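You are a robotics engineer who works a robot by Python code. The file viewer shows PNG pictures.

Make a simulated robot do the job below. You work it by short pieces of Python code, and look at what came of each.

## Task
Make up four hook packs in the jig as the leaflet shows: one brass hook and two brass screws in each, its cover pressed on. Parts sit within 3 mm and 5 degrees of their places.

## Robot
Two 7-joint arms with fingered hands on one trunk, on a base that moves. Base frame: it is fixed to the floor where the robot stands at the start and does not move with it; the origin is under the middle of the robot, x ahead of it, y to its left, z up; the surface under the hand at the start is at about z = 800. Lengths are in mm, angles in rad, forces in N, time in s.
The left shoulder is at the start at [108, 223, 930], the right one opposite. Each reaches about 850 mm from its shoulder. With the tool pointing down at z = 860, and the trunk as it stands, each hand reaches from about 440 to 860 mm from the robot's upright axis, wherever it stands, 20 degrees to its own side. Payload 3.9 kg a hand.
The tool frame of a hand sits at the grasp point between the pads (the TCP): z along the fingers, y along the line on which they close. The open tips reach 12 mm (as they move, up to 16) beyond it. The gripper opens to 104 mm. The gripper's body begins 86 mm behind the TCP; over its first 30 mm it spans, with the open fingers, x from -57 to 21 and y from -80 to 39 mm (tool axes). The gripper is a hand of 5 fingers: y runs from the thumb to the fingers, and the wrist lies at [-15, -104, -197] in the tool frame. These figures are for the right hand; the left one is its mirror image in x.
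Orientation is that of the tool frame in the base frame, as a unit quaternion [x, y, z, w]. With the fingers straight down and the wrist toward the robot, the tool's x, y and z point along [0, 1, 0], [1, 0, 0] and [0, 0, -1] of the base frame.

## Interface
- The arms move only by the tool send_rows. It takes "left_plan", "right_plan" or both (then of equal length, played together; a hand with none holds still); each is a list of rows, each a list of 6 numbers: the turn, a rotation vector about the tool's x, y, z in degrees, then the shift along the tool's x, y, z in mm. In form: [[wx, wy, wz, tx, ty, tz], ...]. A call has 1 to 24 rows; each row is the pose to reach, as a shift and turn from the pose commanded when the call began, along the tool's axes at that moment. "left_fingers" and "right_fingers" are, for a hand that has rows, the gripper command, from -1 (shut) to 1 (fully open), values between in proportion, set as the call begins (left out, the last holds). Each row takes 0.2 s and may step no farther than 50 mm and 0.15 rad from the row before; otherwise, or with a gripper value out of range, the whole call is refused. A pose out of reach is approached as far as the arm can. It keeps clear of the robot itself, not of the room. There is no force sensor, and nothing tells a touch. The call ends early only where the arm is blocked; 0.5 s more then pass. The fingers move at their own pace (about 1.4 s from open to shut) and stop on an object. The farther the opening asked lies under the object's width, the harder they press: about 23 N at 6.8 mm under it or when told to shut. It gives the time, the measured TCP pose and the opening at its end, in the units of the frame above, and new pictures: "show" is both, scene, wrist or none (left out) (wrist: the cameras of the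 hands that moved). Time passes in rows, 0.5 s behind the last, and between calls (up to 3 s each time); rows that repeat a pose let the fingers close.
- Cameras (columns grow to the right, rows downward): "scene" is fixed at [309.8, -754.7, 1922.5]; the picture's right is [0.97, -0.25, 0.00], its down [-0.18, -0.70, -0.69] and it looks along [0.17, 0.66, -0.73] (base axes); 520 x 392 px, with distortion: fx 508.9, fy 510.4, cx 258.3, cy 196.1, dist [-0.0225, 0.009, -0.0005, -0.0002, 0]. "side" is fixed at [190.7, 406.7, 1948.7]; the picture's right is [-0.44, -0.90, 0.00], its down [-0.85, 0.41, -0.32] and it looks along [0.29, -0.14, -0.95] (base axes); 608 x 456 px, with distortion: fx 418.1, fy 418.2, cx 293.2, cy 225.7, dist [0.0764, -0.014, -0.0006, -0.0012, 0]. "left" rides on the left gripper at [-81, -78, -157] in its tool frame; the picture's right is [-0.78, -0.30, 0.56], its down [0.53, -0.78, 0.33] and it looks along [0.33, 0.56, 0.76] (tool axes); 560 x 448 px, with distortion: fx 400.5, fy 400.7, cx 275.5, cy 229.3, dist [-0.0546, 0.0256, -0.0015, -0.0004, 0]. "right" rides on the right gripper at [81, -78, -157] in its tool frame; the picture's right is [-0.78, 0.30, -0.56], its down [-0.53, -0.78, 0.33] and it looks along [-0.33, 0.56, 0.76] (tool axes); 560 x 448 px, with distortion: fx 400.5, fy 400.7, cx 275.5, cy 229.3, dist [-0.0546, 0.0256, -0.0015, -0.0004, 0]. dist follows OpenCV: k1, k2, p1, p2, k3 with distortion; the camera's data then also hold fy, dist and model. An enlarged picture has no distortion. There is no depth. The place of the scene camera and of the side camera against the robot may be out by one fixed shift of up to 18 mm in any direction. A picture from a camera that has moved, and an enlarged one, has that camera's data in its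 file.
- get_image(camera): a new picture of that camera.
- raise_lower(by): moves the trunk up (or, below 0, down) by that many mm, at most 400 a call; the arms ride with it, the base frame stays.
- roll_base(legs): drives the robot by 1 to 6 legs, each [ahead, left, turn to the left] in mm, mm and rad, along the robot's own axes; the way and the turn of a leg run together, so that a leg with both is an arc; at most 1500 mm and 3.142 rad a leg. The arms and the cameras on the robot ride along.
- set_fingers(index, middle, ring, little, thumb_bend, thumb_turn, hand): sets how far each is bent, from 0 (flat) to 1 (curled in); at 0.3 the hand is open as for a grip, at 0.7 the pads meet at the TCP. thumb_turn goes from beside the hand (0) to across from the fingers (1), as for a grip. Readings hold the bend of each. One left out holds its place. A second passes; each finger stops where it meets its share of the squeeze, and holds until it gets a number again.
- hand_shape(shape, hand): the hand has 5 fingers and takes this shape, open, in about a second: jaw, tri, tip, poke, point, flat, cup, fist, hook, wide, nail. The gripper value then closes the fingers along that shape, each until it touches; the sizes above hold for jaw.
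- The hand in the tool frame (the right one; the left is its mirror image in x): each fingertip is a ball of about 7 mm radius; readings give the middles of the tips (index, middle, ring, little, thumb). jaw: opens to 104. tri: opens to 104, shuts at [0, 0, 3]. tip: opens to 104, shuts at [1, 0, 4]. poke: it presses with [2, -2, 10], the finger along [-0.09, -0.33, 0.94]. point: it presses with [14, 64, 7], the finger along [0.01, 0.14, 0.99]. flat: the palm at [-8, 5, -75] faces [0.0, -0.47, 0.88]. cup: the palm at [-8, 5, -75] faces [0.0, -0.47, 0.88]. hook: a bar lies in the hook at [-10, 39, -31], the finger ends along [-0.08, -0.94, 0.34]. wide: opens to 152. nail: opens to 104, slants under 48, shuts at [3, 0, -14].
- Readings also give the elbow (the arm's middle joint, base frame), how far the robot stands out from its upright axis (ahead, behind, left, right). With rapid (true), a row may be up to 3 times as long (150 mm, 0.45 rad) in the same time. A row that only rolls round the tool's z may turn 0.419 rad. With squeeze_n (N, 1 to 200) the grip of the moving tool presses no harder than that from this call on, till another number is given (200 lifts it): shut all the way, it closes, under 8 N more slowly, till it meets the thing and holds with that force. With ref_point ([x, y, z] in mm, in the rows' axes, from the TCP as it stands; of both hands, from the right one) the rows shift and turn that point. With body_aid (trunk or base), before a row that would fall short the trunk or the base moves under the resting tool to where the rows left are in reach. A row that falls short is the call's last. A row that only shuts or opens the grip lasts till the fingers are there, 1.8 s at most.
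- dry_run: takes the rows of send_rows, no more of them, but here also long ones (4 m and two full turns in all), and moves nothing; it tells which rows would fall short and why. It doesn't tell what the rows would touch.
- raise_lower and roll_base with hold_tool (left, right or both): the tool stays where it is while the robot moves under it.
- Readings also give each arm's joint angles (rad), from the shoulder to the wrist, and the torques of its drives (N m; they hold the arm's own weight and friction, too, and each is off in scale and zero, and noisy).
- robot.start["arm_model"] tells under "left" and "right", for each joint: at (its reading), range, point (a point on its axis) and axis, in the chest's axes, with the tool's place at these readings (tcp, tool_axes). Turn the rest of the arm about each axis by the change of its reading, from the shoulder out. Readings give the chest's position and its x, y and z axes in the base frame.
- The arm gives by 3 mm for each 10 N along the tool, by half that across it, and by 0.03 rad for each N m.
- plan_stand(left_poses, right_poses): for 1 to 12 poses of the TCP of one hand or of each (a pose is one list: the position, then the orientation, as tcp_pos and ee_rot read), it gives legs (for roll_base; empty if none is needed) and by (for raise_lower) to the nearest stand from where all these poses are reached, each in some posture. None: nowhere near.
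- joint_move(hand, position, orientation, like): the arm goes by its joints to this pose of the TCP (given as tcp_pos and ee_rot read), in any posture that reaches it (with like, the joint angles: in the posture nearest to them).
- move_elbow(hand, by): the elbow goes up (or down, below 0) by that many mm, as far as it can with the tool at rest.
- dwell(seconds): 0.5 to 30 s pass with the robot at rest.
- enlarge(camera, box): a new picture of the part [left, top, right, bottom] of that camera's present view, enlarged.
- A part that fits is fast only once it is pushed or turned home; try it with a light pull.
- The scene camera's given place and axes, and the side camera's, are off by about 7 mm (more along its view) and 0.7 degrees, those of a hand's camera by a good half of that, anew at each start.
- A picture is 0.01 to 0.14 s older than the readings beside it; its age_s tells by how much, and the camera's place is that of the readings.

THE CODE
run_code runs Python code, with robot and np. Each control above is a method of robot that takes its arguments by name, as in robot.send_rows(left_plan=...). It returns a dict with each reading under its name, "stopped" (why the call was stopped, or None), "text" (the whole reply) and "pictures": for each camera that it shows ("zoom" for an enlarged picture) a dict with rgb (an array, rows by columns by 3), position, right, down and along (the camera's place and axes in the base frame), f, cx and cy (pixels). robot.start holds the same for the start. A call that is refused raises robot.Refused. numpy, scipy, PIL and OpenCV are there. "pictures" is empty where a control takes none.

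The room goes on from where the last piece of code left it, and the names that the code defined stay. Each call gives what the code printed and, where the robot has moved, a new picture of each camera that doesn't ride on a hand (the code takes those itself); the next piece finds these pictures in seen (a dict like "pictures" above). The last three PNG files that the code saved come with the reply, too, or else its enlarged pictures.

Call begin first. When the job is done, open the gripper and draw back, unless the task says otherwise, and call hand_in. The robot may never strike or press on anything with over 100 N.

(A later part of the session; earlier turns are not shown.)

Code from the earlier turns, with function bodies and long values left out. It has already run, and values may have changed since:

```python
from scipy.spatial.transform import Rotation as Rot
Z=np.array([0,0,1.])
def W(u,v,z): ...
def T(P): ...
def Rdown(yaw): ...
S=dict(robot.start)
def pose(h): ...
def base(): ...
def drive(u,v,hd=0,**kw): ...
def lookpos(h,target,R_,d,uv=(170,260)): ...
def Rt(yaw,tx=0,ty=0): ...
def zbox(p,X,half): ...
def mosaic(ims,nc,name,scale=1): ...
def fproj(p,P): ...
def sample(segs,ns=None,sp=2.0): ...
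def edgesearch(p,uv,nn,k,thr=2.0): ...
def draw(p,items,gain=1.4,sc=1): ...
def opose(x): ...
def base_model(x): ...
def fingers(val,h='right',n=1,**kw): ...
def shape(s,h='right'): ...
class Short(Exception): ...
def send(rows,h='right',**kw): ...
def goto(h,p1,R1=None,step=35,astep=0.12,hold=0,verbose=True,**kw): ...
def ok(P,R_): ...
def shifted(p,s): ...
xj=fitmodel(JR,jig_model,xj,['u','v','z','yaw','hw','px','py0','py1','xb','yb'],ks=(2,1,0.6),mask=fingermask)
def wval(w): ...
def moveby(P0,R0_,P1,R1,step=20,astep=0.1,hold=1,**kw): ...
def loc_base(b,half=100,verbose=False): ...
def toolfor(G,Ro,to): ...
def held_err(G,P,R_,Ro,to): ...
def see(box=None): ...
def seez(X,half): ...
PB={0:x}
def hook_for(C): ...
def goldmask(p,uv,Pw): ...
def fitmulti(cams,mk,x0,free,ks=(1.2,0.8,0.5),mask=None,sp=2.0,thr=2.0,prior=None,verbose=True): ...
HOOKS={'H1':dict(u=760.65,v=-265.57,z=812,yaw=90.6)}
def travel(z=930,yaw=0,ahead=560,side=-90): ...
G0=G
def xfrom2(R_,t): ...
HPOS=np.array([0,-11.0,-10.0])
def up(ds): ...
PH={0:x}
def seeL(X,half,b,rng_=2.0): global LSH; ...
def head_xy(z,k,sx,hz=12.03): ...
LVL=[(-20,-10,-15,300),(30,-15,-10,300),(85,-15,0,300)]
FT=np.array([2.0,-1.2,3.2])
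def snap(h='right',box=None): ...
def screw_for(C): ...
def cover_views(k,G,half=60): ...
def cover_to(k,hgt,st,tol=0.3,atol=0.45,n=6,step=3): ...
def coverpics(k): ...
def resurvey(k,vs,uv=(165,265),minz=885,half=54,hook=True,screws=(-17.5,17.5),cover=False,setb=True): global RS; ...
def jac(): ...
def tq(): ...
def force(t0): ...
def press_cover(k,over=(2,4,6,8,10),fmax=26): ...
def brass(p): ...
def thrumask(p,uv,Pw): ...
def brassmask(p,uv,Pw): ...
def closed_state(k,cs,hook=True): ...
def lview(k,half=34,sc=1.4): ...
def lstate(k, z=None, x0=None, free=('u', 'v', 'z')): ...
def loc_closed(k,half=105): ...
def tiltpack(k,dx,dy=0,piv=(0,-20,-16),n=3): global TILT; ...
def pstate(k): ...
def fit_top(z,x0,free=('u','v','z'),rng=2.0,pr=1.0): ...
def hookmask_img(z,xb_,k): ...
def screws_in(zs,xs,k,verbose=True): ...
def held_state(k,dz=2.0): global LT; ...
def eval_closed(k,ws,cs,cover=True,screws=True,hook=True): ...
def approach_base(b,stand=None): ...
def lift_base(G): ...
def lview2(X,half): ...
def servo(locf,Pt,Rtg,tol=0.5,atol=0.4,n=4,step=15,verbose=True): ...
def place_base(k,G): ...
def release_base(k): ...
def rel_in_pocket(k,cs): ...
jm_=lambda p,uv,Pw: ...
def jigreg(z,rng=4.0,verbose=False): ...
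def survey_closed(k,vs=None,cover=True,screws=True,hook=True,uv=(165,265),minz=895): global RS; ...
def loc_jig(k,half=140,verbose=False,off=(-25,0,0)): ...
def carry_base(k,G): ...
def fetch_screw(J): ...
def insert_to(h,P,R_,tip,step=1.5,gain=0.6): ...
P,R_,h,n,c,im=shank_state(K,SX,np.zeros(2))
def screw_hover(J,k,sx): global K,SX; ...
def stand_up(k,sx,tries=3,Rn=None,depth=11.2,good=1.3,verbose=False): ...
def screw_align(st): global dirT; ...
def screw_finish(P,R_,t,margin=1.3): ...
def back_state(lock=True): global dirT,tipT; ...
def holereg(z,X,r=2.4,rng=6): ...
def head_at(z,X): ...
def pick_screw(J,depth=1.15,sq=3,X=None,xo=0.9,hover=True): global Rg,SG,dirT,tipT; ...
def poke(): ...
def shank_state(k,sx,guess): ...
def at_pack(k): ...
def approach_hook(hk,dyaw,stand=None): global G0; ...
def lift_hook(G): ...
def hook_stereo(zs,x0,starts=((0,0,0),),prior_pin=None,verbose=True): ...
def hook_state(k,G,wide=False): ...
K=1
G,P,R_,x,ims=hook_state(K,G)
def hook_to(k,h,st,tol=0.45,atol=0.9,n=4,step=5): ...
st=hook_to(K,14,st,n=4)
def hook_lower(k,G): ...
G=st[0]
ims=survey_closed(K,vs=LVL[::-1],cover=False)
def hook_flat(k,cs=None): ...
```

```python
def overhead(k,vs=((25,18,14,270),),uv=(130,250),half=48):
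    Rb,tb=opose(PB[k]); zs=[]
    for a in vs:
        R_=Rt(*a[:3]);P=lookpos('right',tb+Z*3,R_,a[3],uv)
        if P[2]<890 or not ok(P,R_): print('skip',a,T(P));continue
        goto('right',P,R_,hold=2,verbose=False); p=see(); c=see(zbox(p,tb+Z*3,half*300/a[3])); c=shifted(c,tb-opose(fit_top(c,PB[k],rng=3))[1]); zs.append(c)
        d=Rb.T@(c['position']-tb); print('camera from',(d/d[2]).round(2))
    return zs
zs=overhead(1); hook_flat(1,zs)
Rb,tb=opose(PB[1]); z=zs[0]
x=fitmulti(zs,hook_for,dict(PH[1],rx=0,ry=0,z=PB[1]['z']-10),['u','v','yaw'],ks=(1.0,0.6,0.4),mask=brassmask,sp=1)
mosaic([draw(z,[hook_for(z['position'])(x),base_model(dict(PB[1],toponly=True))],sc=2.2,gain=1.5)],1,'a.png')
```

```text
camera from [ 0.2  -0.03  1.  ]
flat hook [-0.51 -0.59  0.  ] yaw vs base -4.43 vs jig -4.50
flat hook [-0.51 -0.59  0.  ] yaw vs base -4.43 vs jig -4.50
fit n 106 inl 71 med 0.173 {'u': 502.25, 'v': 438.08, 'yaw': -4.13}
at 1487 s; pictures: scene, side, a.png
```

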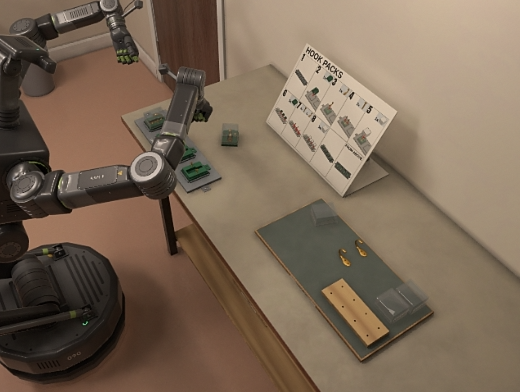

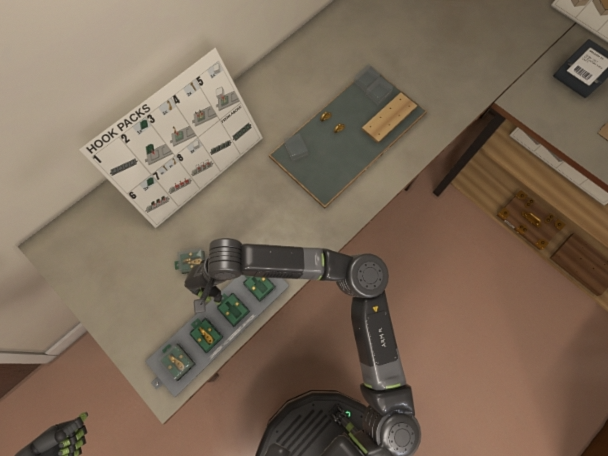

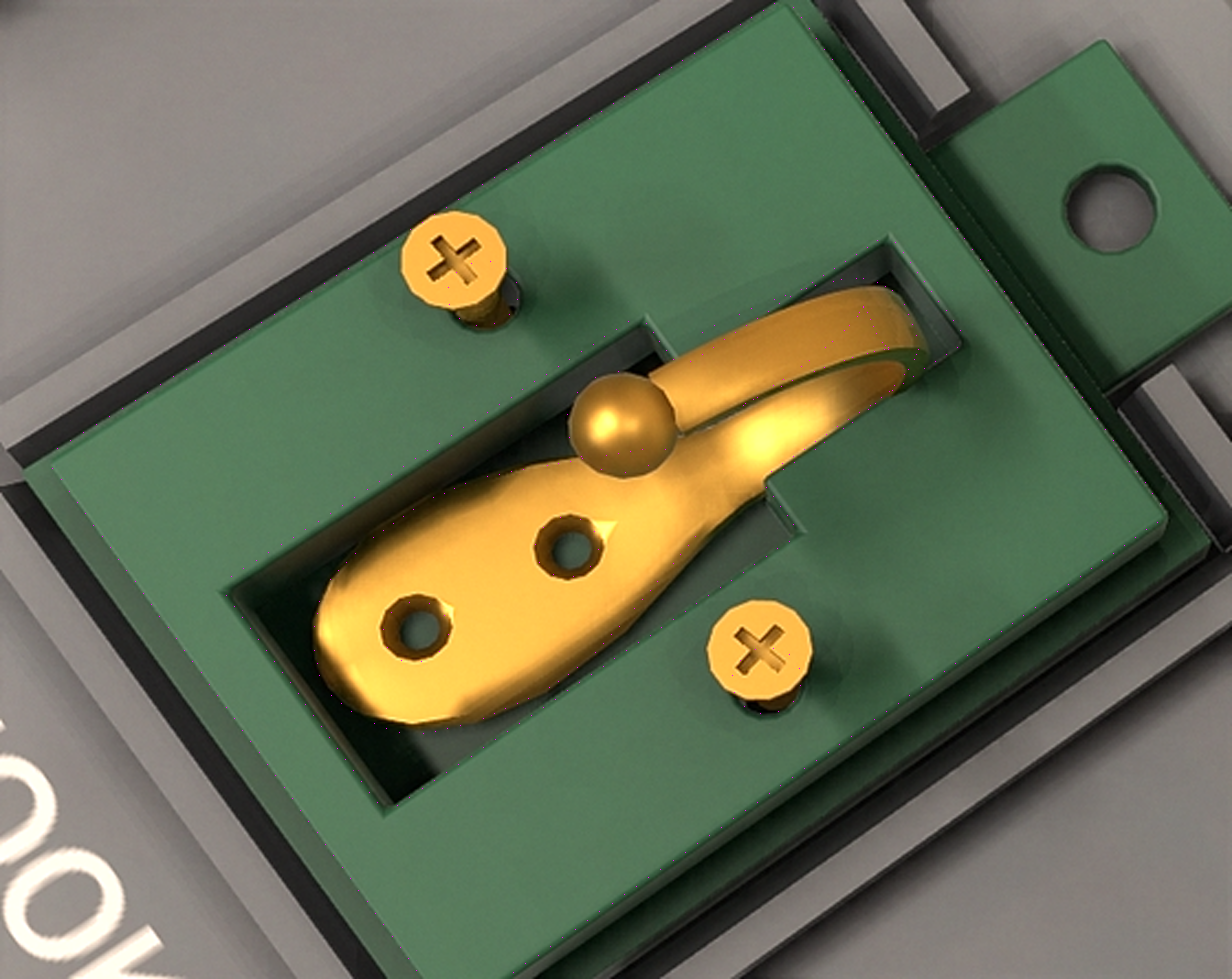

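```python
def hook_yaw_state(k,x0=None):
    Rb,tb=opose(PB[k]); p,z,P,R_,s=loc_base(PB[k]); c=shifted(see(zbox(p,tb+Z*4-s,62)),s)
    best=None; x0=x0 or PH[k]
    for dy in(-2,0,2):
        x=dict(x0,rx=0,ry=0,z=PB[k]['z']-10); x['yaw']+=dy
        x=fitmulti([c],hook_for,x,['u','v','yaw'],ks=(1.0,0.6,0.4),mask=goldmask,sp=1,verbose=False)
        segs,_,Ro,to=hook_for(c['position'])(x); Pm,D,ns=sample(segs,sp=1); Pw=Pm@Ro.T+to; uv=fproj(c,Pw); d2=fproj(c,Pw+D@Ro.T*0.5)-uv; nn=np.stack([-d2[:,1],d2[:,0]],1); nn/=np.linalg.norm(nn,axis=1)[:,None]+1e-9
        off,ok_,stg=edgesearch(c,uv,nn,3); sc=((abs(off)<1.0)&ok_&goldmask(c,uv,Pw)).sum()
        if best is None or sc>best[0]: best=(sc,x)
    x=best[1]; PH[k]=x; Ro,to=opose(x); ball=Rb.T@(P+R_@FT-tb); bow=Rb.T@(to+Ro@[0,33,16.6]-tb)
    print('hook',(Rb.T@(to-tb)-HPOS)[:2].round(2),'yaw %.1f'%(x['yaw']-PB[k]['yaw']),'bow x %.2f'%bow[0],'n',best[0],'ball',ball.round(1))
    return P,R_,x['yaw']-PB[k]['yaw'],ball,draw(c,[hook_for(c['position'])(x)],gain=1.6,sc=1.4)
Rb,tb=opose(PB[1]); PH[1]=x; Rn=Rt(PB[1]['yaw']+40,-5,0); B0=tb+Rb@[16,22,10.5]
goto('right',B0+Z*65-Rn@FT,Rn,hold=1,verbose=False); poke()
goto('right',B0+Z*30-Rn@FT,Rn,hold=2,verbose=False); P,R_,yw,ball,a=hook_yaw_state(1)
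moveby(P,R_,B0+Z*8-Rn@FT,Rn,step=6,hold=2); P,R_,yw,ball,b=hook_yaw_state(1)
moveby(P,R_,B0-Rn@FT,Rn,step=3,hold=2); P,R_,yw,ball,c=hook_yaw_state(1)
mosaic([c,draw(lview(1,42),[],gain=1.6,sc=1.4)],2,'a.png')
```

```text
Traceback (most recent call last):
  File "code198", line 14, in <module>
    goto('right',B0+Z*65-Rn@FT,Rn,hold=1,verbose=False); poke()
                                                         ~~~~^^
  File "code186", line 5, in poke
    if np.linalg.norm(np.array(S['right_fingertips'][0])-[2,-1,3.2])>4.5: raise Short('poke tip off %s'%S['right_fingertips'][0])
                                                                          ^^^^^^^^^^^^^^^^^^^^^^^^^^^^^^^^^^^^^^^^^^^^^^^^^^^^^^^
Short: poke tip off [4.0, -8.8, -1.0]
at 1495 s; pictures: scene, side
```

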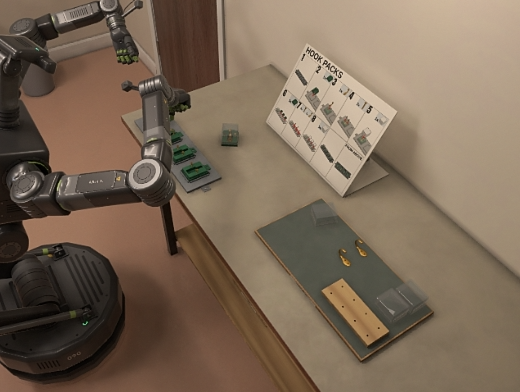

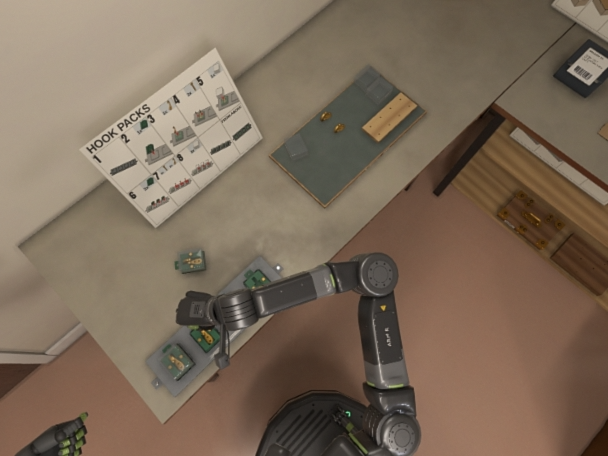

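```python
def poke():
    good=lambda: S['right_shape']=='poke' and np.linalg.norm(np.array(S['right_fingertips'][0])-[2,-1,3.2])<4.5
    for i in range(3):
        if good(): break
        send([[0]*6],squeeze_n=200); shape('tip'); fingers(wval(14),n=4); send([[0]*6]*2); shape('poke'); send([[0]*6]*2)
    send([[0]*6],squeeze_n=200)
    if not good(): raise Short('poke tip off %s'%S['right_fingertips'][0])
poke()
goto('right',B0+Z*30-Rn@FT,Rn,hold=2,verbose=False); P,R_,yw,ball,a=hook_yaw_state(1)
moveby(P,R_,B0+Z*8-Rn@FT,Rn,step=6,hold=2); P,R_,yw,ball,b=hook_yaw_state(1)
moveby(P,R_,B0-Rn@FT,Rn,step=3,hold=2); P,R_,yw,ball,c=hook_yaw_state(1)
mosaic([c,draw(lview(1,42),[],gain=1.6,sc=1.4)],2,'a.png')
```

```text
hook [-0.61 -0.11] yaw -5.0 bow x 2.24 n 55 ball [17.2 23.3 39.2]
hook [-0.68 -0.24] yaw -5.1 bow x 2.22 n 46 ball [16.5 22.1 18.6]
hook [-0.71 -0.3 ] yaw -5.0 bow x 2.14 n 47 ball [16.1 21.9 10.3]
at 1505 s; pictures: scene, side, a.png
```

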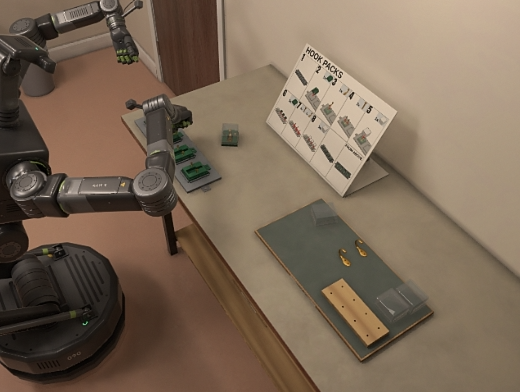

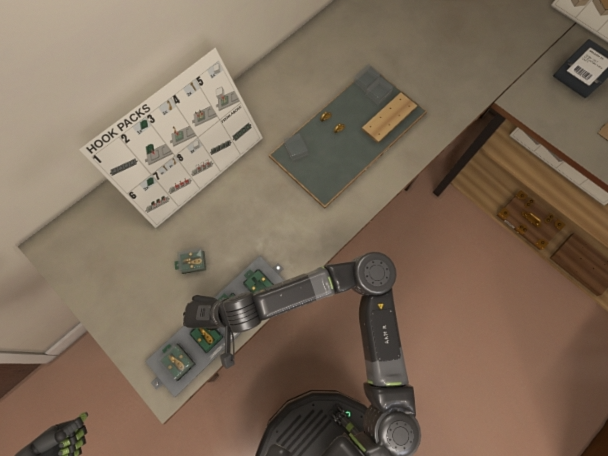

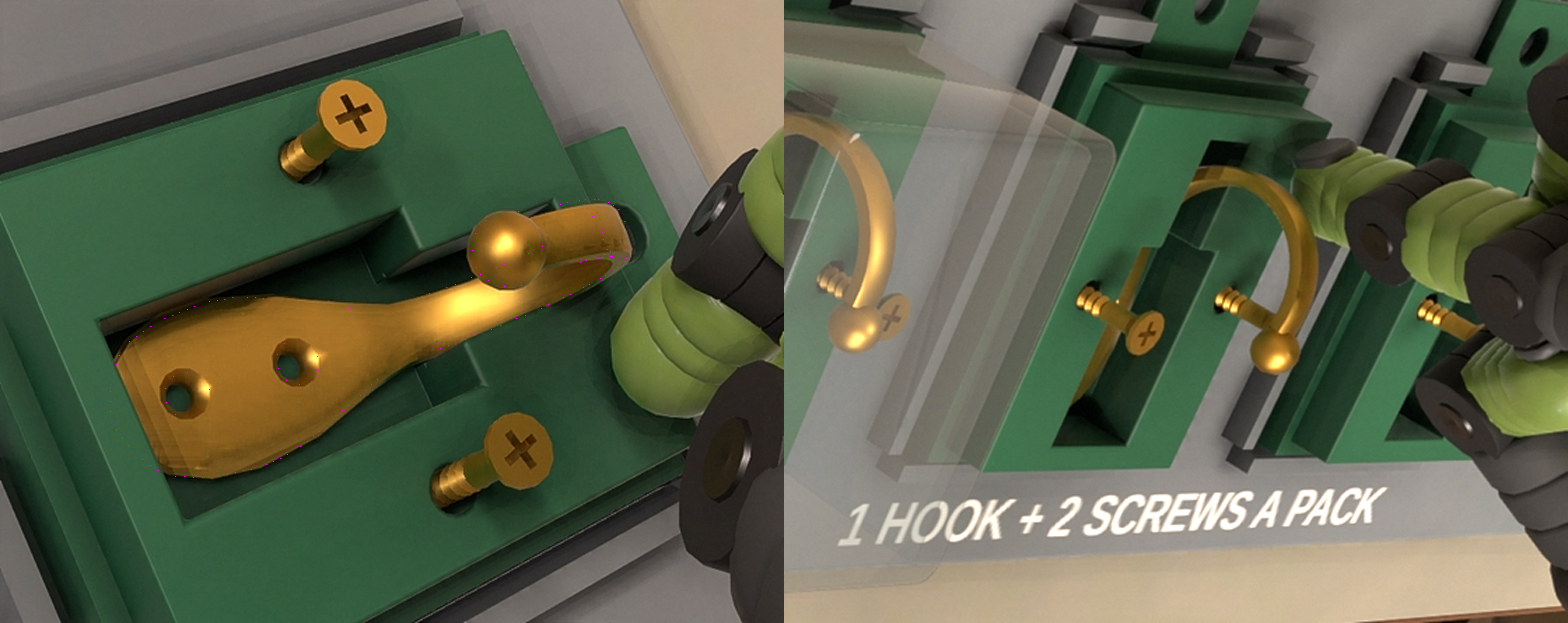

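```python
moveby(P,R_,P+Rb@[-2.6,0,0],R_,step=0.8,hold=2); P,R_,yw,ball,c=hook_yaw_state(1)
for it in range(10):
    if yw>-1.5 or ball[0]<8.3: break
    moveby(P,R_,P+Rb@[-0.55,0,0],R_,step=0.25,hold=2); P,R_,yw,ball,c=hook_yaw_state(1)
moveby(P,R_,P+Rb@[4,0,0.5],R_,step=0.8,hold=1); P,R_,yw,ball,d=hook_yaw_state(1)
mosaic([c,d],2,'a.png')
```

```text
hook [-0.69 -0.27] yaw -4.9 bow x 2.15 n 49 ball [13.7 22.2 10.1]
hook [-0.68 -0.23] yaw -5.0 bow x 2.17 n 54 ball [13.3 21.8  9.9]
hook [-0.66 -0.33] yaw -5.0 bow x 2.19 n 52 ball [12.  21.9 10.8]
hook [-0.77 -0.5 ] yaw -5.1 bow x 2.14 n 48 ball [12.1 21.9 10.8]
hook [-0.79 -0.62] yaw -5.0 bow x 2.11 n 52 ball [12.1 21.9 10.8]
hook [-0.74 -0.39] yaw -3.6 bow x 1.35 n 50 ball [10.7 22.  10.7]
hook [-0.76 -0.4 ] yaw -3.5 bow x 1.28 n 49 ball [10.8 22.  10.7]
hook [-0.74 -0.28] yaw -1.8 bow x 0.30 n 52 ball [ 9.6 22.1 10.7]
hook [-0.73 -0.23] yaw -1.9 bow x 0.36 n 54 ball [ 9.6 22.1 10.7]
hook [-0.74 -0.19] yaw 0.4 bow x -0.99 n 59 ball [ 8.4 22.2 10.6]
hook [-0.78 -0.18] yaw 0.5 bow x -1.06 n 56 ball [12.3 21.9 11.2]
at 1518 s; pictures: scene, side, a.png
```

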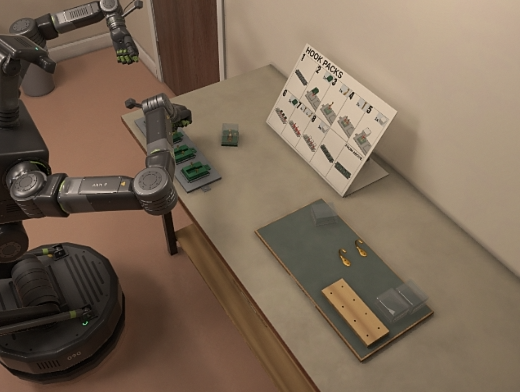

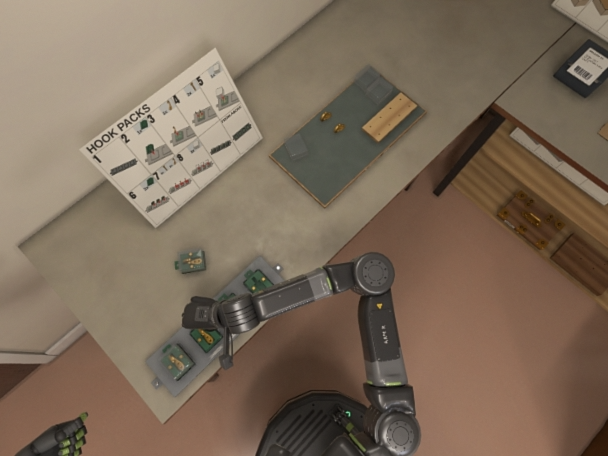

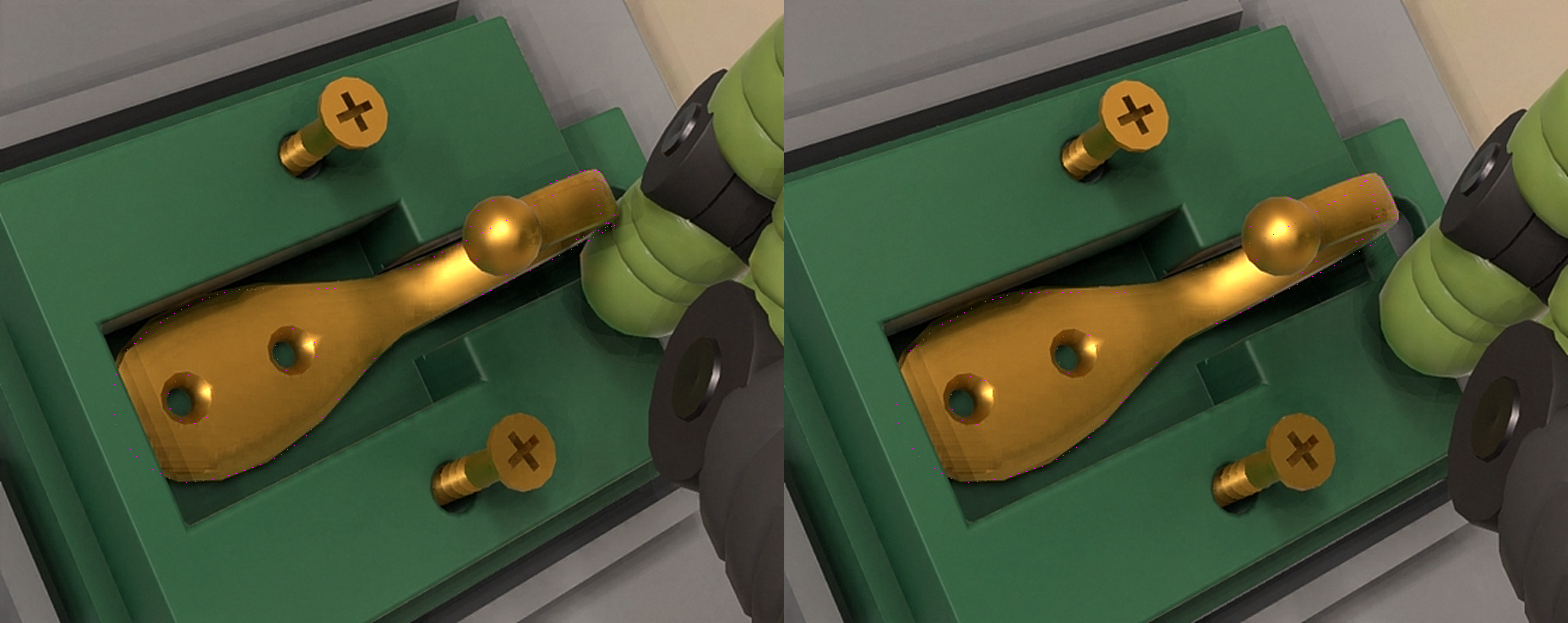

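```python
moveby(P,R_,P+Rb@[3,0,1],R_,step=1.5,hold=0); up((3,8,16,28,42,60,75))
def over_check(k):
    zs=overhead(k); z=zs[0]; x=fitmulti(zs,hook_for,dict(PH[k],rx=0,ry=0,z=PB[k]['z']-10),['u','v','yaw'],ks=(1.5,1.0,0.6,0.4),mask=brassmask,sp=1,verbose=False); Rb,tb=opose(PB[k]); PH[k]=x
    print('pack',k,'hook',(Rb.T@(opose(x)[1]-tb)-HPOS).round(2),'yaw %.1f'%(x['yaw']-PB[k]['yaw']),'heads',[head_xy(z,k,sx)[0].round(2) for sx in(-17.5,17.5)])
    return draw(z,[hook_for(z['position'])(x),base_model(dict(PB[k],toponly=True))],sc=1.4,gain=1.5)
mosaic([over_check(1),over_check(0)],2,'a.png')
```

```text
camera from [ 0.19 -0.03  1.  ]
pack 1 hook [-0.6  -0.44  0.  ] yaw 0.2 heads [array([ 0.07, -0.6 ]), array([-0.45,  0.53])]
camera from [ 0.19 -0.02  1.  ]
pack 0 hook [-1.15  0.53  0.  ] yaw 0.9 heads [array([ 0.38, -0.28]), array([-0.12, -0.27])]
at 1524 s; pictures: scene, side, a.png
```

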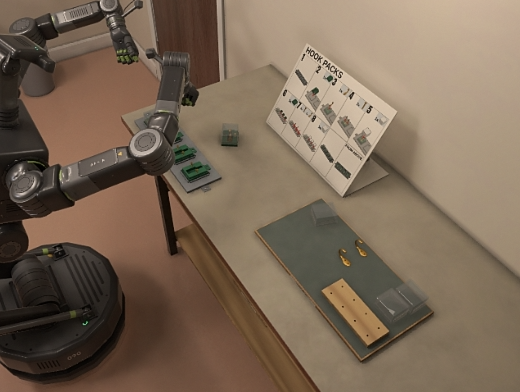

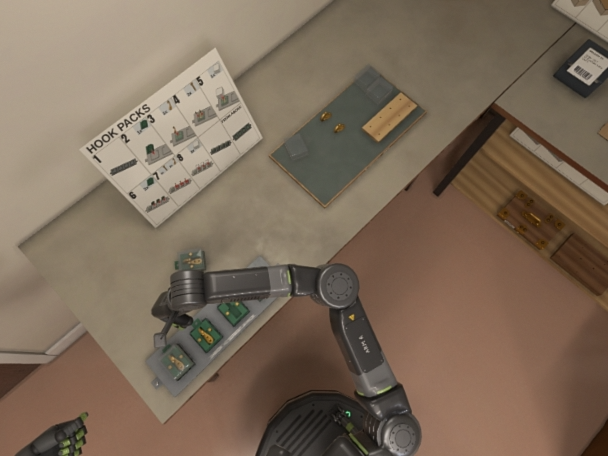

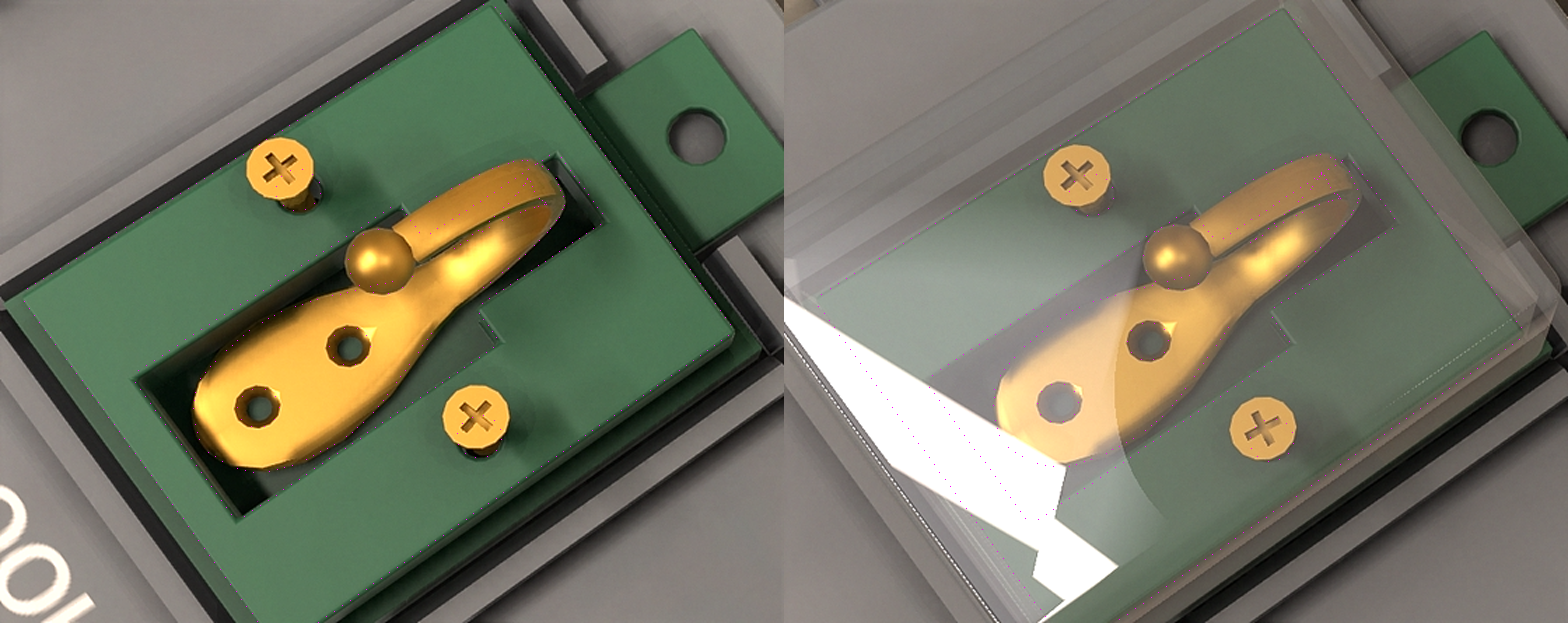

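```python
travel(z=935,side=-55); b_=base(); print(S['right_joint angles'],S.get("right joints allow a turn about the tool's z of"))
for ah,side in((555,-45),(555,-150),(555,-250),(600,-150),(520,-200)):
    print(ah,side,[(y,ok(W(b_[0]+ah,b_[1]+side,z),Rdown(y))) for y,z in((-60,900),(-75,900),(-90,900),(-90,851),(-100,851))])
for ah,side in((660,-45),(660,-200),(710,-100)):
    print(ah,side,[(y,ok(W(b_[0]+ah,b_[1]+side,847),Rdown(y))) for y in(120,150,170,179)])
```

```text
[2.482, 0.476, -1.702, 1.796, 1.482, -1.429, 1.33] [1.92, -2.618]
555 -45 [(-60, True), (-75, True), (-90, True), (-90, True), (-100, True)]
555 -150 [(-60, True), (-75, True), (-90, True), (-90, True), (-100, True)]
555 -250 [(-60, True), (-75, True), (-90, True), (-90, True), (-100, True)]
600 -150 [(-60, True), (-75, True), (-90, True), (-90, True), (-100, True)]
520 -200 [(-60, True), (-75, True), (-90, True), (-90, True), (-100, True)]
660 -45 [(120, False), (150, False), (170, False), (179, False)]
660 -200 [(120, True), (150, False), (170, False), (179, False)]
710 -100 [(120, False), (150, False), (170, False), (179, False)]
at 1527 s; pictures: scene, side
```

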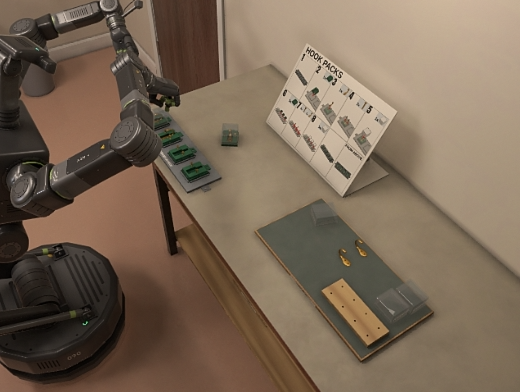

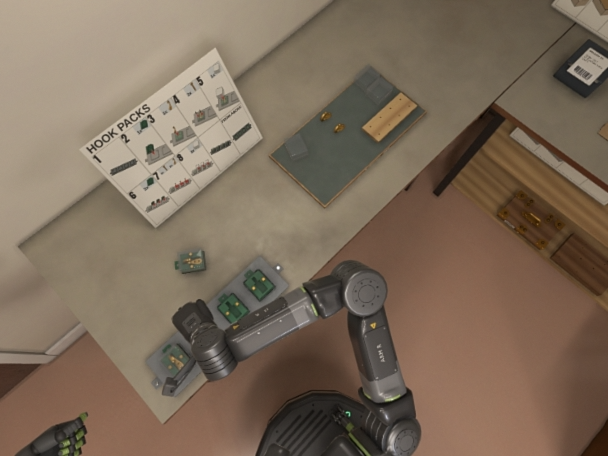

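```python
G,ims=approach_hook(HOOKS['H2'],-90); P,R_=pose('right'); zl=lview2(P-Z*14,40); mosaic(ims+[draw(zl,[hook_for(zl['position'])(HOOKS['H2'])])],3,'a.png')
```

```text
base [  51.077 -221.421    1.022]
hook seen at {'u': 703.1, 'v': -266.3, 'yaw': 89.9}
servo it 2 err [ 0.447 -0.603 -0.827] [-0.086  0.019  0.367] shift [ 0.217 -0.154  0.   ]
servo it 4 err [ 0.221 -0.145  0.36 ] [-0.259  0.027  0.039] shift [-1.398  0.637  0.   ]
at 1544 s; pictures: scene, side, a.png
```

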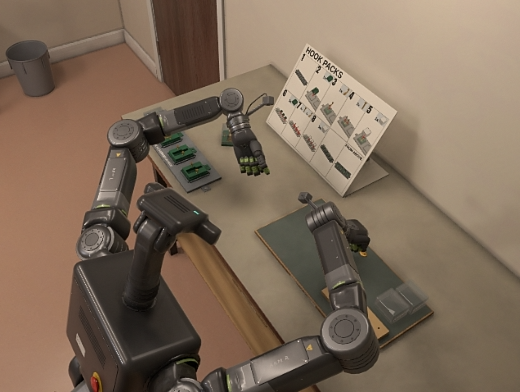

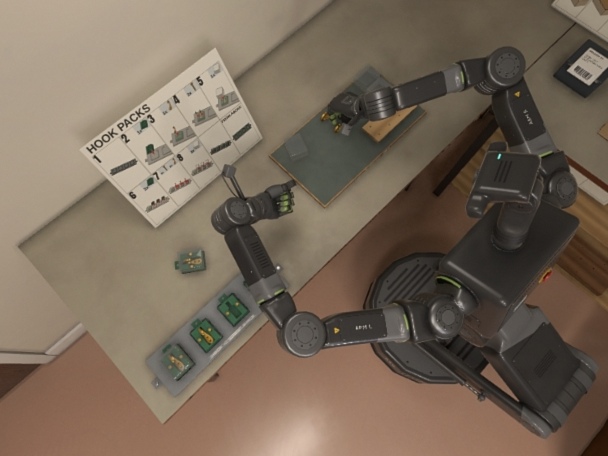

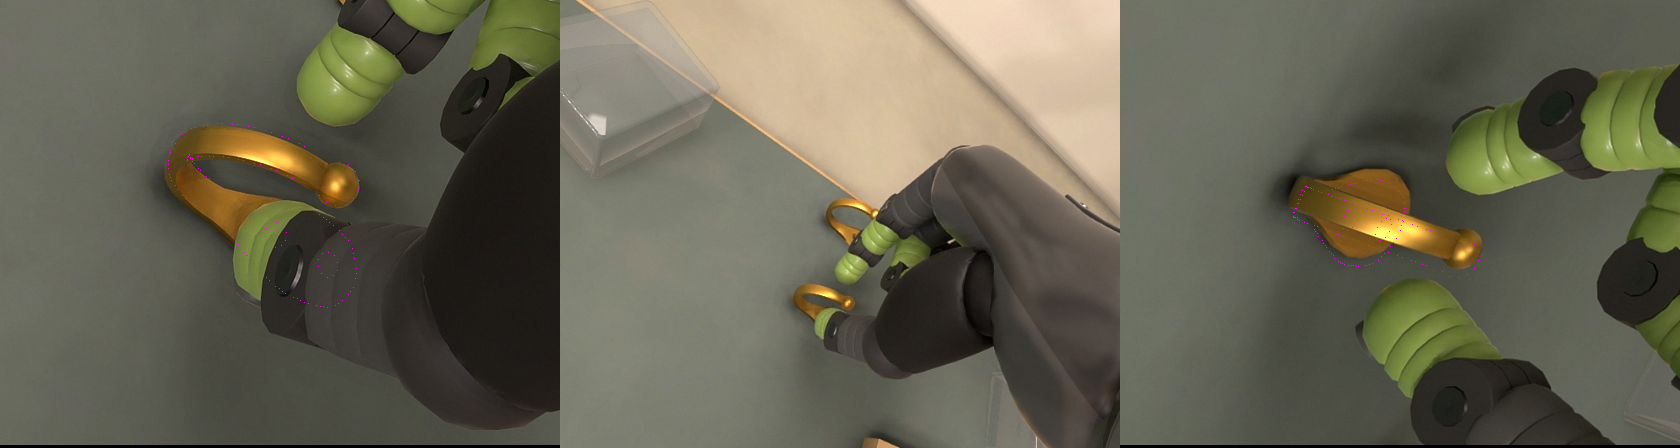

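```python
fingers(-1,n=1,squeeze_n=6); send([[0]*6]*4); print(S['right_fingertips'][0],S['right_fingertips'][4])
up((1.5,3,6,10,16,25,40,55,55)); P,R_=pose('right'); p,z=seez(P-Z*18,62); zl=lview2(P-Z*18,40)
mosaic([draw(zz,[hook_for(zz['position'])(xfrom2(R_@G[0],P+R_@G[1]))]) for zz in(z,zl)],2,'a.png')
```

```text
[0.9, 8.5, 4.5] [0.5, -6.2, 3.9]
at 1548 s; pictures: scene, side, a.png
```

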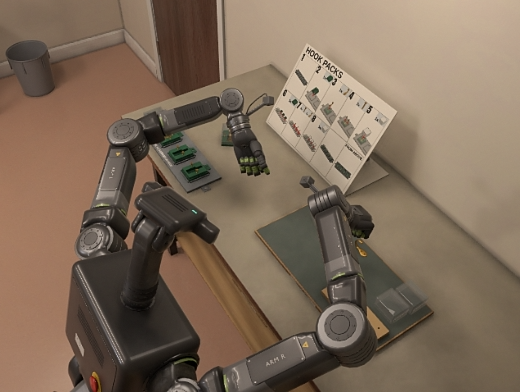

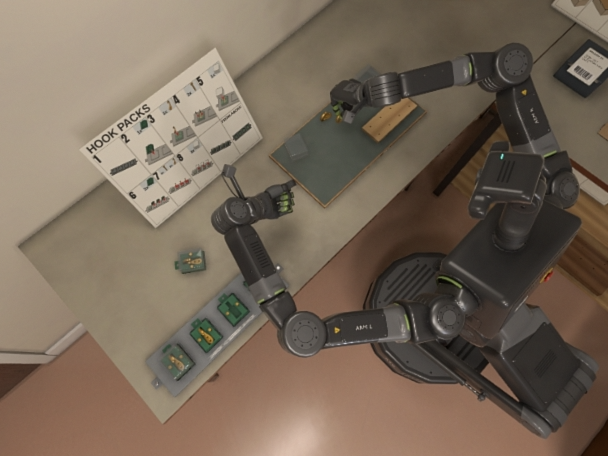

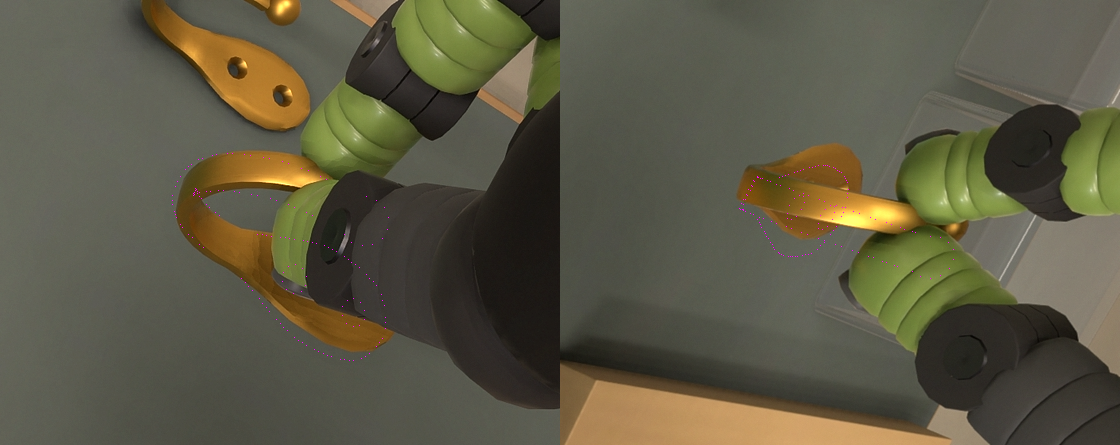

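```python
def carry_hook(k):
    Rb,tb=opose(PB[k]); b_=base(); goto('right',W(b_[0]+555,b_[1]-55,935),Rdown(0),step=15,verbose=False)
    drive(-38,T(tb)[1]+45)
    Pt,Rg=toolfor(G0,Rb,tb+Rb@HPOS+Z*50); assert ok(Pt,Rg)
    goto('right',Pt+Z*25,Rg,step=15,astep=0.08,hold=0,verbose=False); goto('right',Pt,Rg,step=10,hold=2)
    seeL(tb+Z*8,42,PB[k],rng_=5)
    st=hook_state(k,G0,True); return hook_state(k,st[0])
K=2; st=carry_hook(K); mosaic(st[4]+[draw(see(),[]),draw(snap('left'),[])],2,'a.png')
```

```text
base [-33.348 393.778   1.137]
right at [521.622 342.997 901.8  ] err [-0.961 -0.847  0.746] rot err [ 0.227  0.122 -0.262] w 0.0
fit n 112 inl 84 med 0.130 {'u': 503.55, 'v': 343.59, 'z': 865.9, 'yaw': 1.62, 'rx': -1.7, 'ry': 3.75}
hook vs seat [ 0.34 -0.28 49.91] [-1.7  3.7  1.3] | in hand [-19.4   0.4  35.7] [ 3.4 -1.7 -1.7]
hook vs seat [ 0.53 -0.32 49.81] [-1.7  3.7  1.5] | in hand [-19.4   0.6  35.8] [ 3.4 -1.6 -1.9]
at 1560 s; pictures: scene, side, a.png
```

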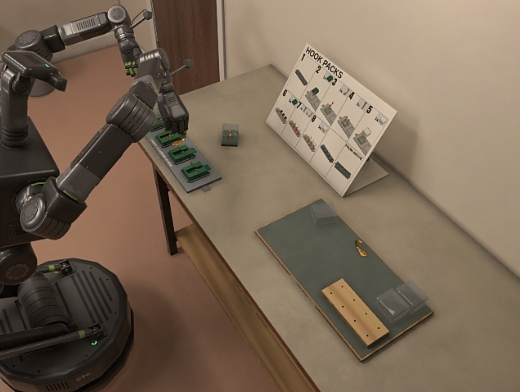

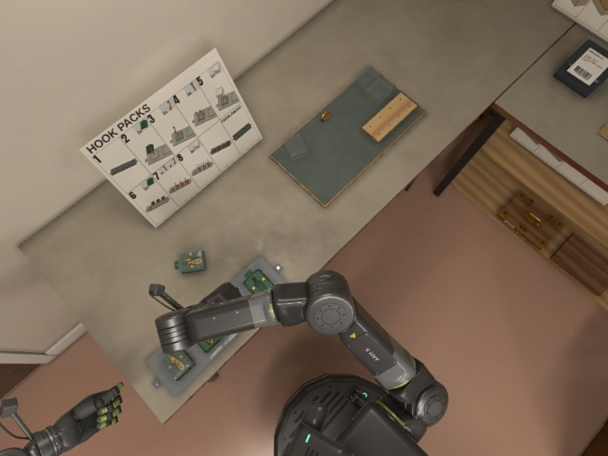

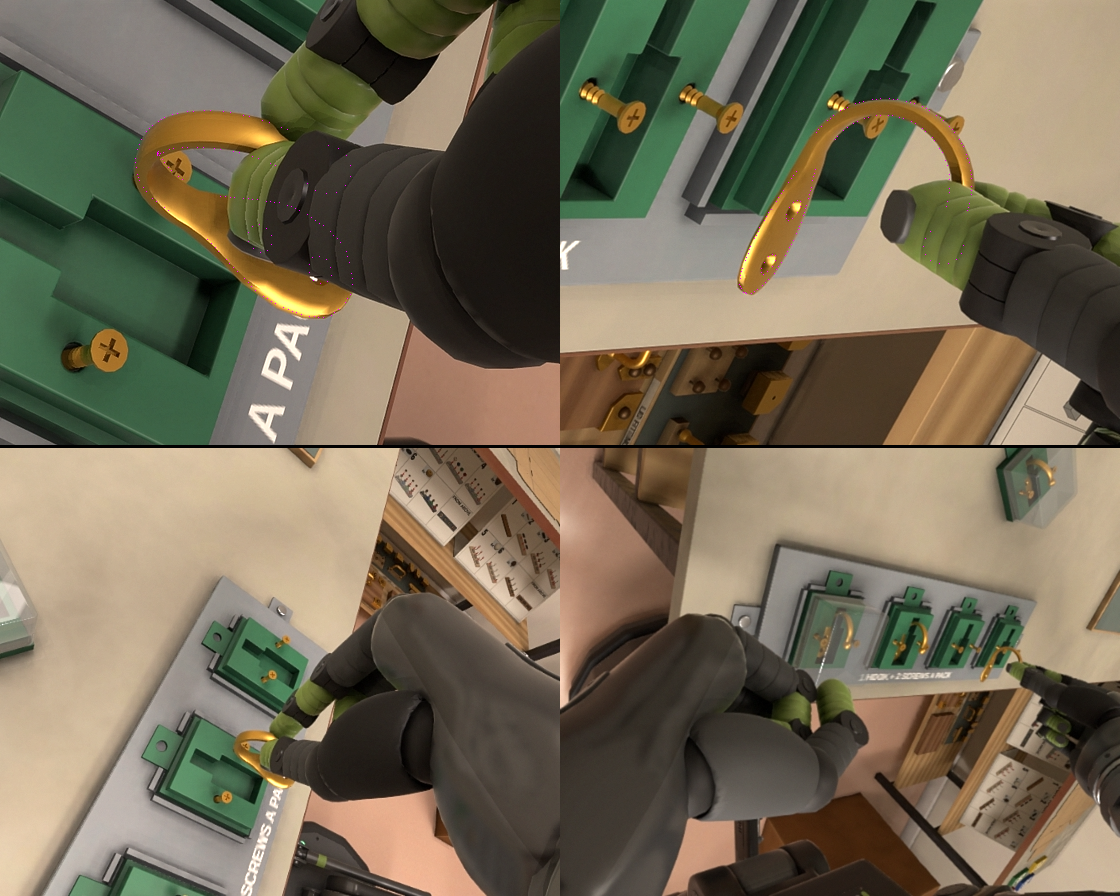

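```python
def hook_down(k,st):
    Gs=[st[0]]; Rb,tb=opose(PB[k]); seat=tb+Rb@HPOS
    def Gm():
        Rm=Rot.from_rotvec(np.median([Rot.from_matrix(g[0]@Gs[0][0].T).as_rotvec() for g in Gs],0)).as_matrix()@Gs[0][0]; return Rm,np.median([g[1] for g in Gs],0)
    for h in(38,26,15):
        Pt,Rg=toolfor(Gm(),Rb,seat+Z*h); moveby(st[1],st[2],Pt,Rg,step=6,hold=2); st=hook_state(k,Gm()); Gs.append(st[0])
    return Gm(),st
G,st=hook_down(K,st); mosaic(st[4],2,'a.png')
```

```text
hook vs seat [-0.66  1.58 38.36] [0.3 0.4 0. ] | in hand [-19.1  -0.   35.3] [ 3.7 -1.6 -1.6]
hook vs seat [ 0.83 -0.98 26.91] [-0.2 -0.3 -0.4] | in hand [-19.1   0.   35.2] [ 3.4 -1.5 -1.7]
hook vs seat [ 0.28 -0.75 14.66] [-0.8 -0.6  1.4] | in hand [-19.8   0.9  35.2] [ 2.8 -2.4 -3.1]
at 1563 s; pictures: scene, side, a.png
```

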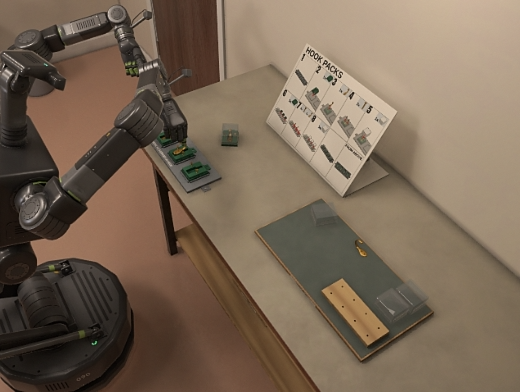

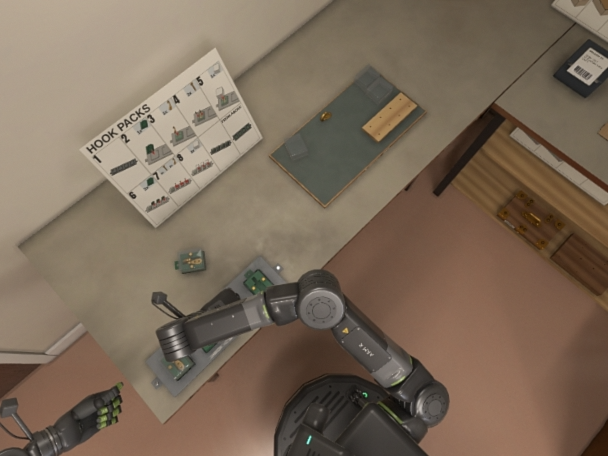

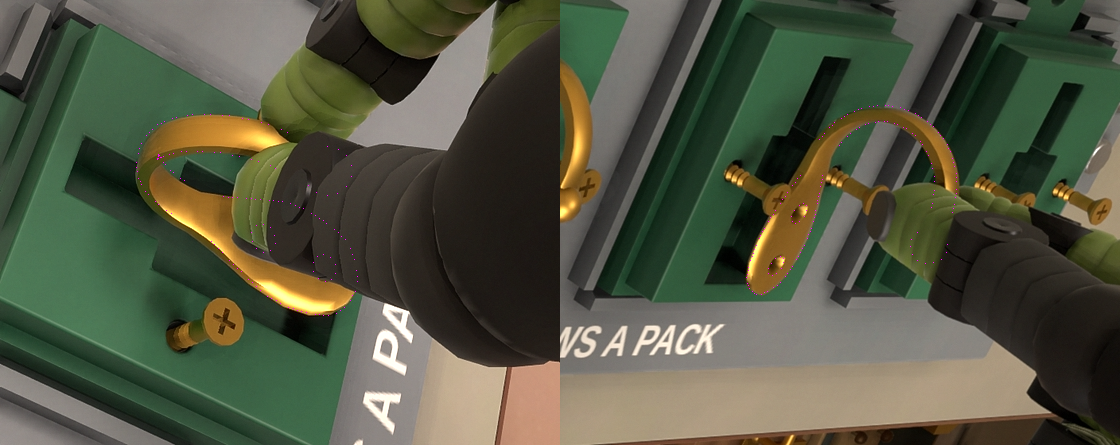

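```python
im1=hook_lower(K,G)
fingers(wval(13),n=3); send([[0]*6]*2); up((2,5,10,18,30,45,65,85))
goto('right',pose('right')[0],Rdown(-20),astep=0.12,verbose=False)
ims=survey_closed(K,cover=False); mosaic(im1+ims+[over_check(K)[::10*1//10][:, :]],3,'a.png')
```

```text
servo it 1 err [0.237 0.421 0.258] [ 0.032 -0.022  0.19 ] shift [ 1.941 -0.832  0.003]
servo it 2 err [-0.504  0.356  0.078] [0.019 0.109 0.266] shift [ 0.704 -0.491 -0.702]
held [-0.286 -0.56   4.112] [-0.108  0.02   0.266]
hook vs seat [-0.5  -0.31  1.18] [-1.   2.4  0.4] | in hand [-19.4  -0.1  33.5] [ 5.8 -2.7 -2.1]
expected (array([ 0.072, -0.187, -0.504]), array([ 0.015, -0.027,  0.171]))
base in pocket [-0.08 -0.38  0.04] yaw -0.01 tilt -0.05 -0.13 [264, 251, 271]
hook off [-0.02 -0.84 -0.04] [ 0.1 -0.1 -0.1]
  screw -17.5 head [-1.07 -0.88 12.15] lean [-3.1 -1.5] = 3.4 tip [ 0.22 -0.25] heads [[-1.0, -0.8], [-1.1, -0.8], [-1.0, -0.8]]
  screw 17.5 head [-0.44  0.14 12.21] lean [-0.1  0.3] = 0.3 tip [-0.41  0.03] heads [[-0.2, 0.2], [-0.5, 0.3], [-0.5, 0.2]]
camera from [ 0.18 -0.03  1.  ]
pack 2 hook [ 0.48 -0.61  0.  ] yaw -0.1 heads [array([-0.77, -0.92]), array([-0.21,  0.1 ])]
at 1583 s; pictures: scene, side
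```

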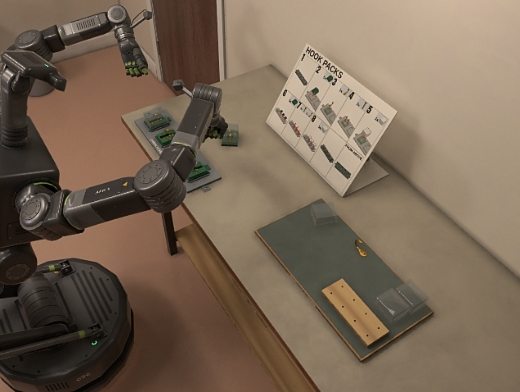

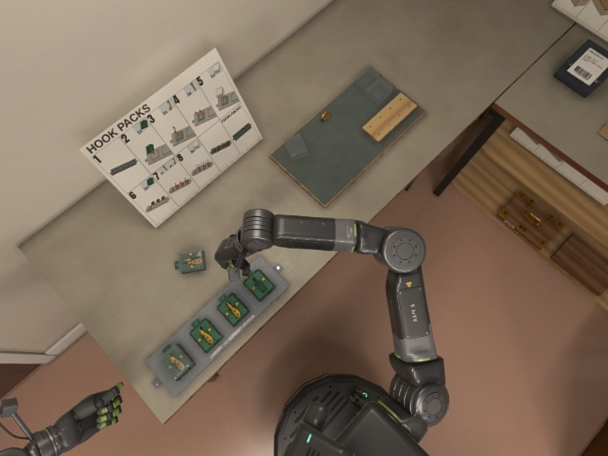

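```python
Rb,tb=opose(PB[2]); goto('right',tb+Rb@[-17.5,0,75],Rt(0,-8,-8),verbose=False)
n1,i1=stand_up(2,-17.5,tries=3); mosaic(i1[0]+i1[-1],4,'a.png')
```

```text
start lean [-3.3 -1.4] head [-1.12 -0.88]
 try 0 steps 11 lean at lift [-0.5 -0.3] head [0.3  0.02]
  after [ 0.7 -0.3] head [0.61 0.08]
RESULT lean 0.7 head [0.606 0.078]
at 1618 s; pictures: scene, side, a.png
```

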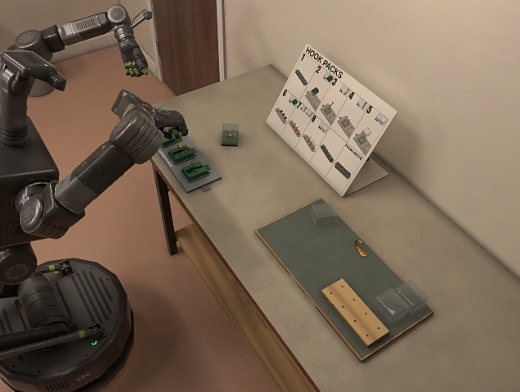

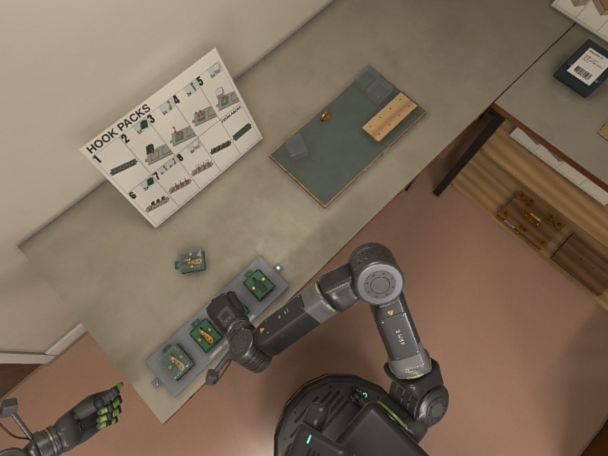

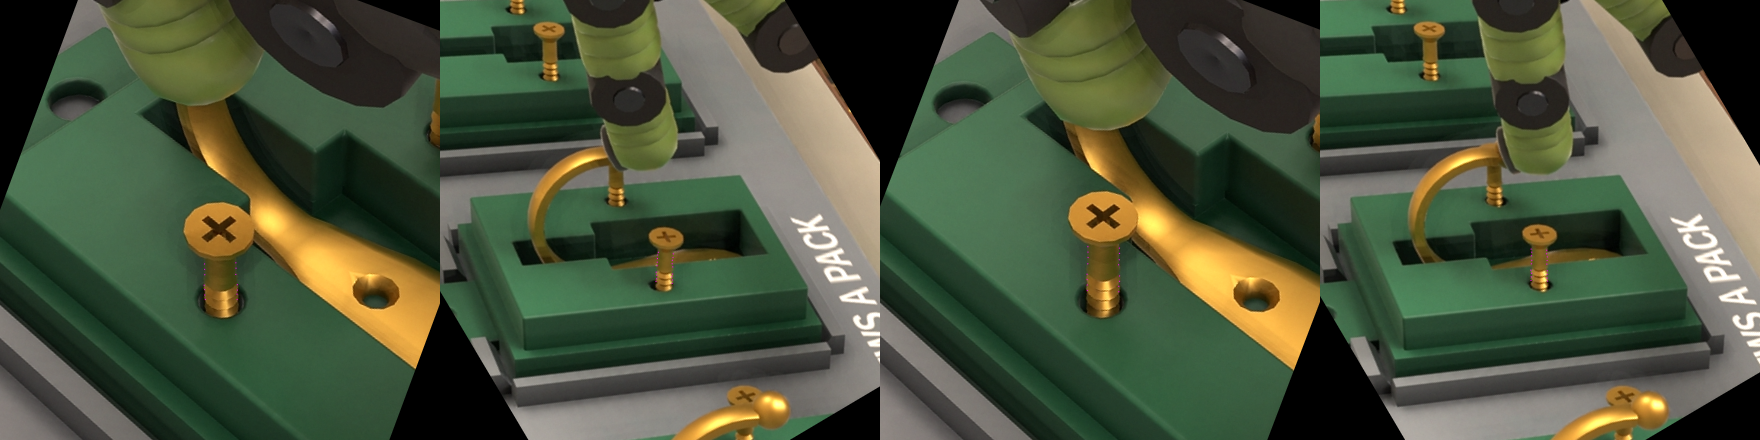

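```python
G,ims=approach_hook(HOOKS['H1'],-90,stand=(55,-220)); P,R_=pose('right'); zl=lview2(P-Z*14,40); mosaic(ims+[draw(zl,[hook_for(zl['position'])(HOOKS['H1'])])],3,'a.png')
```

```text
base [  48.911 -219.35     1.194]
hook seen at {'u': 760.8, 'v': -265.9, 'yaw': 90.0}
servo it 2 err [ 0.465  0.632 -0.612] [-0.023  0.077  0.221] shift [-0.085  0.543  0.   ]
servo it 2 err [ 0.063 -0.172  0.544] [0.006 0.003 0.311] shift [-0.551 -0.158  0.   ]
at 1634 s; pictures: scene, side, a.png
```

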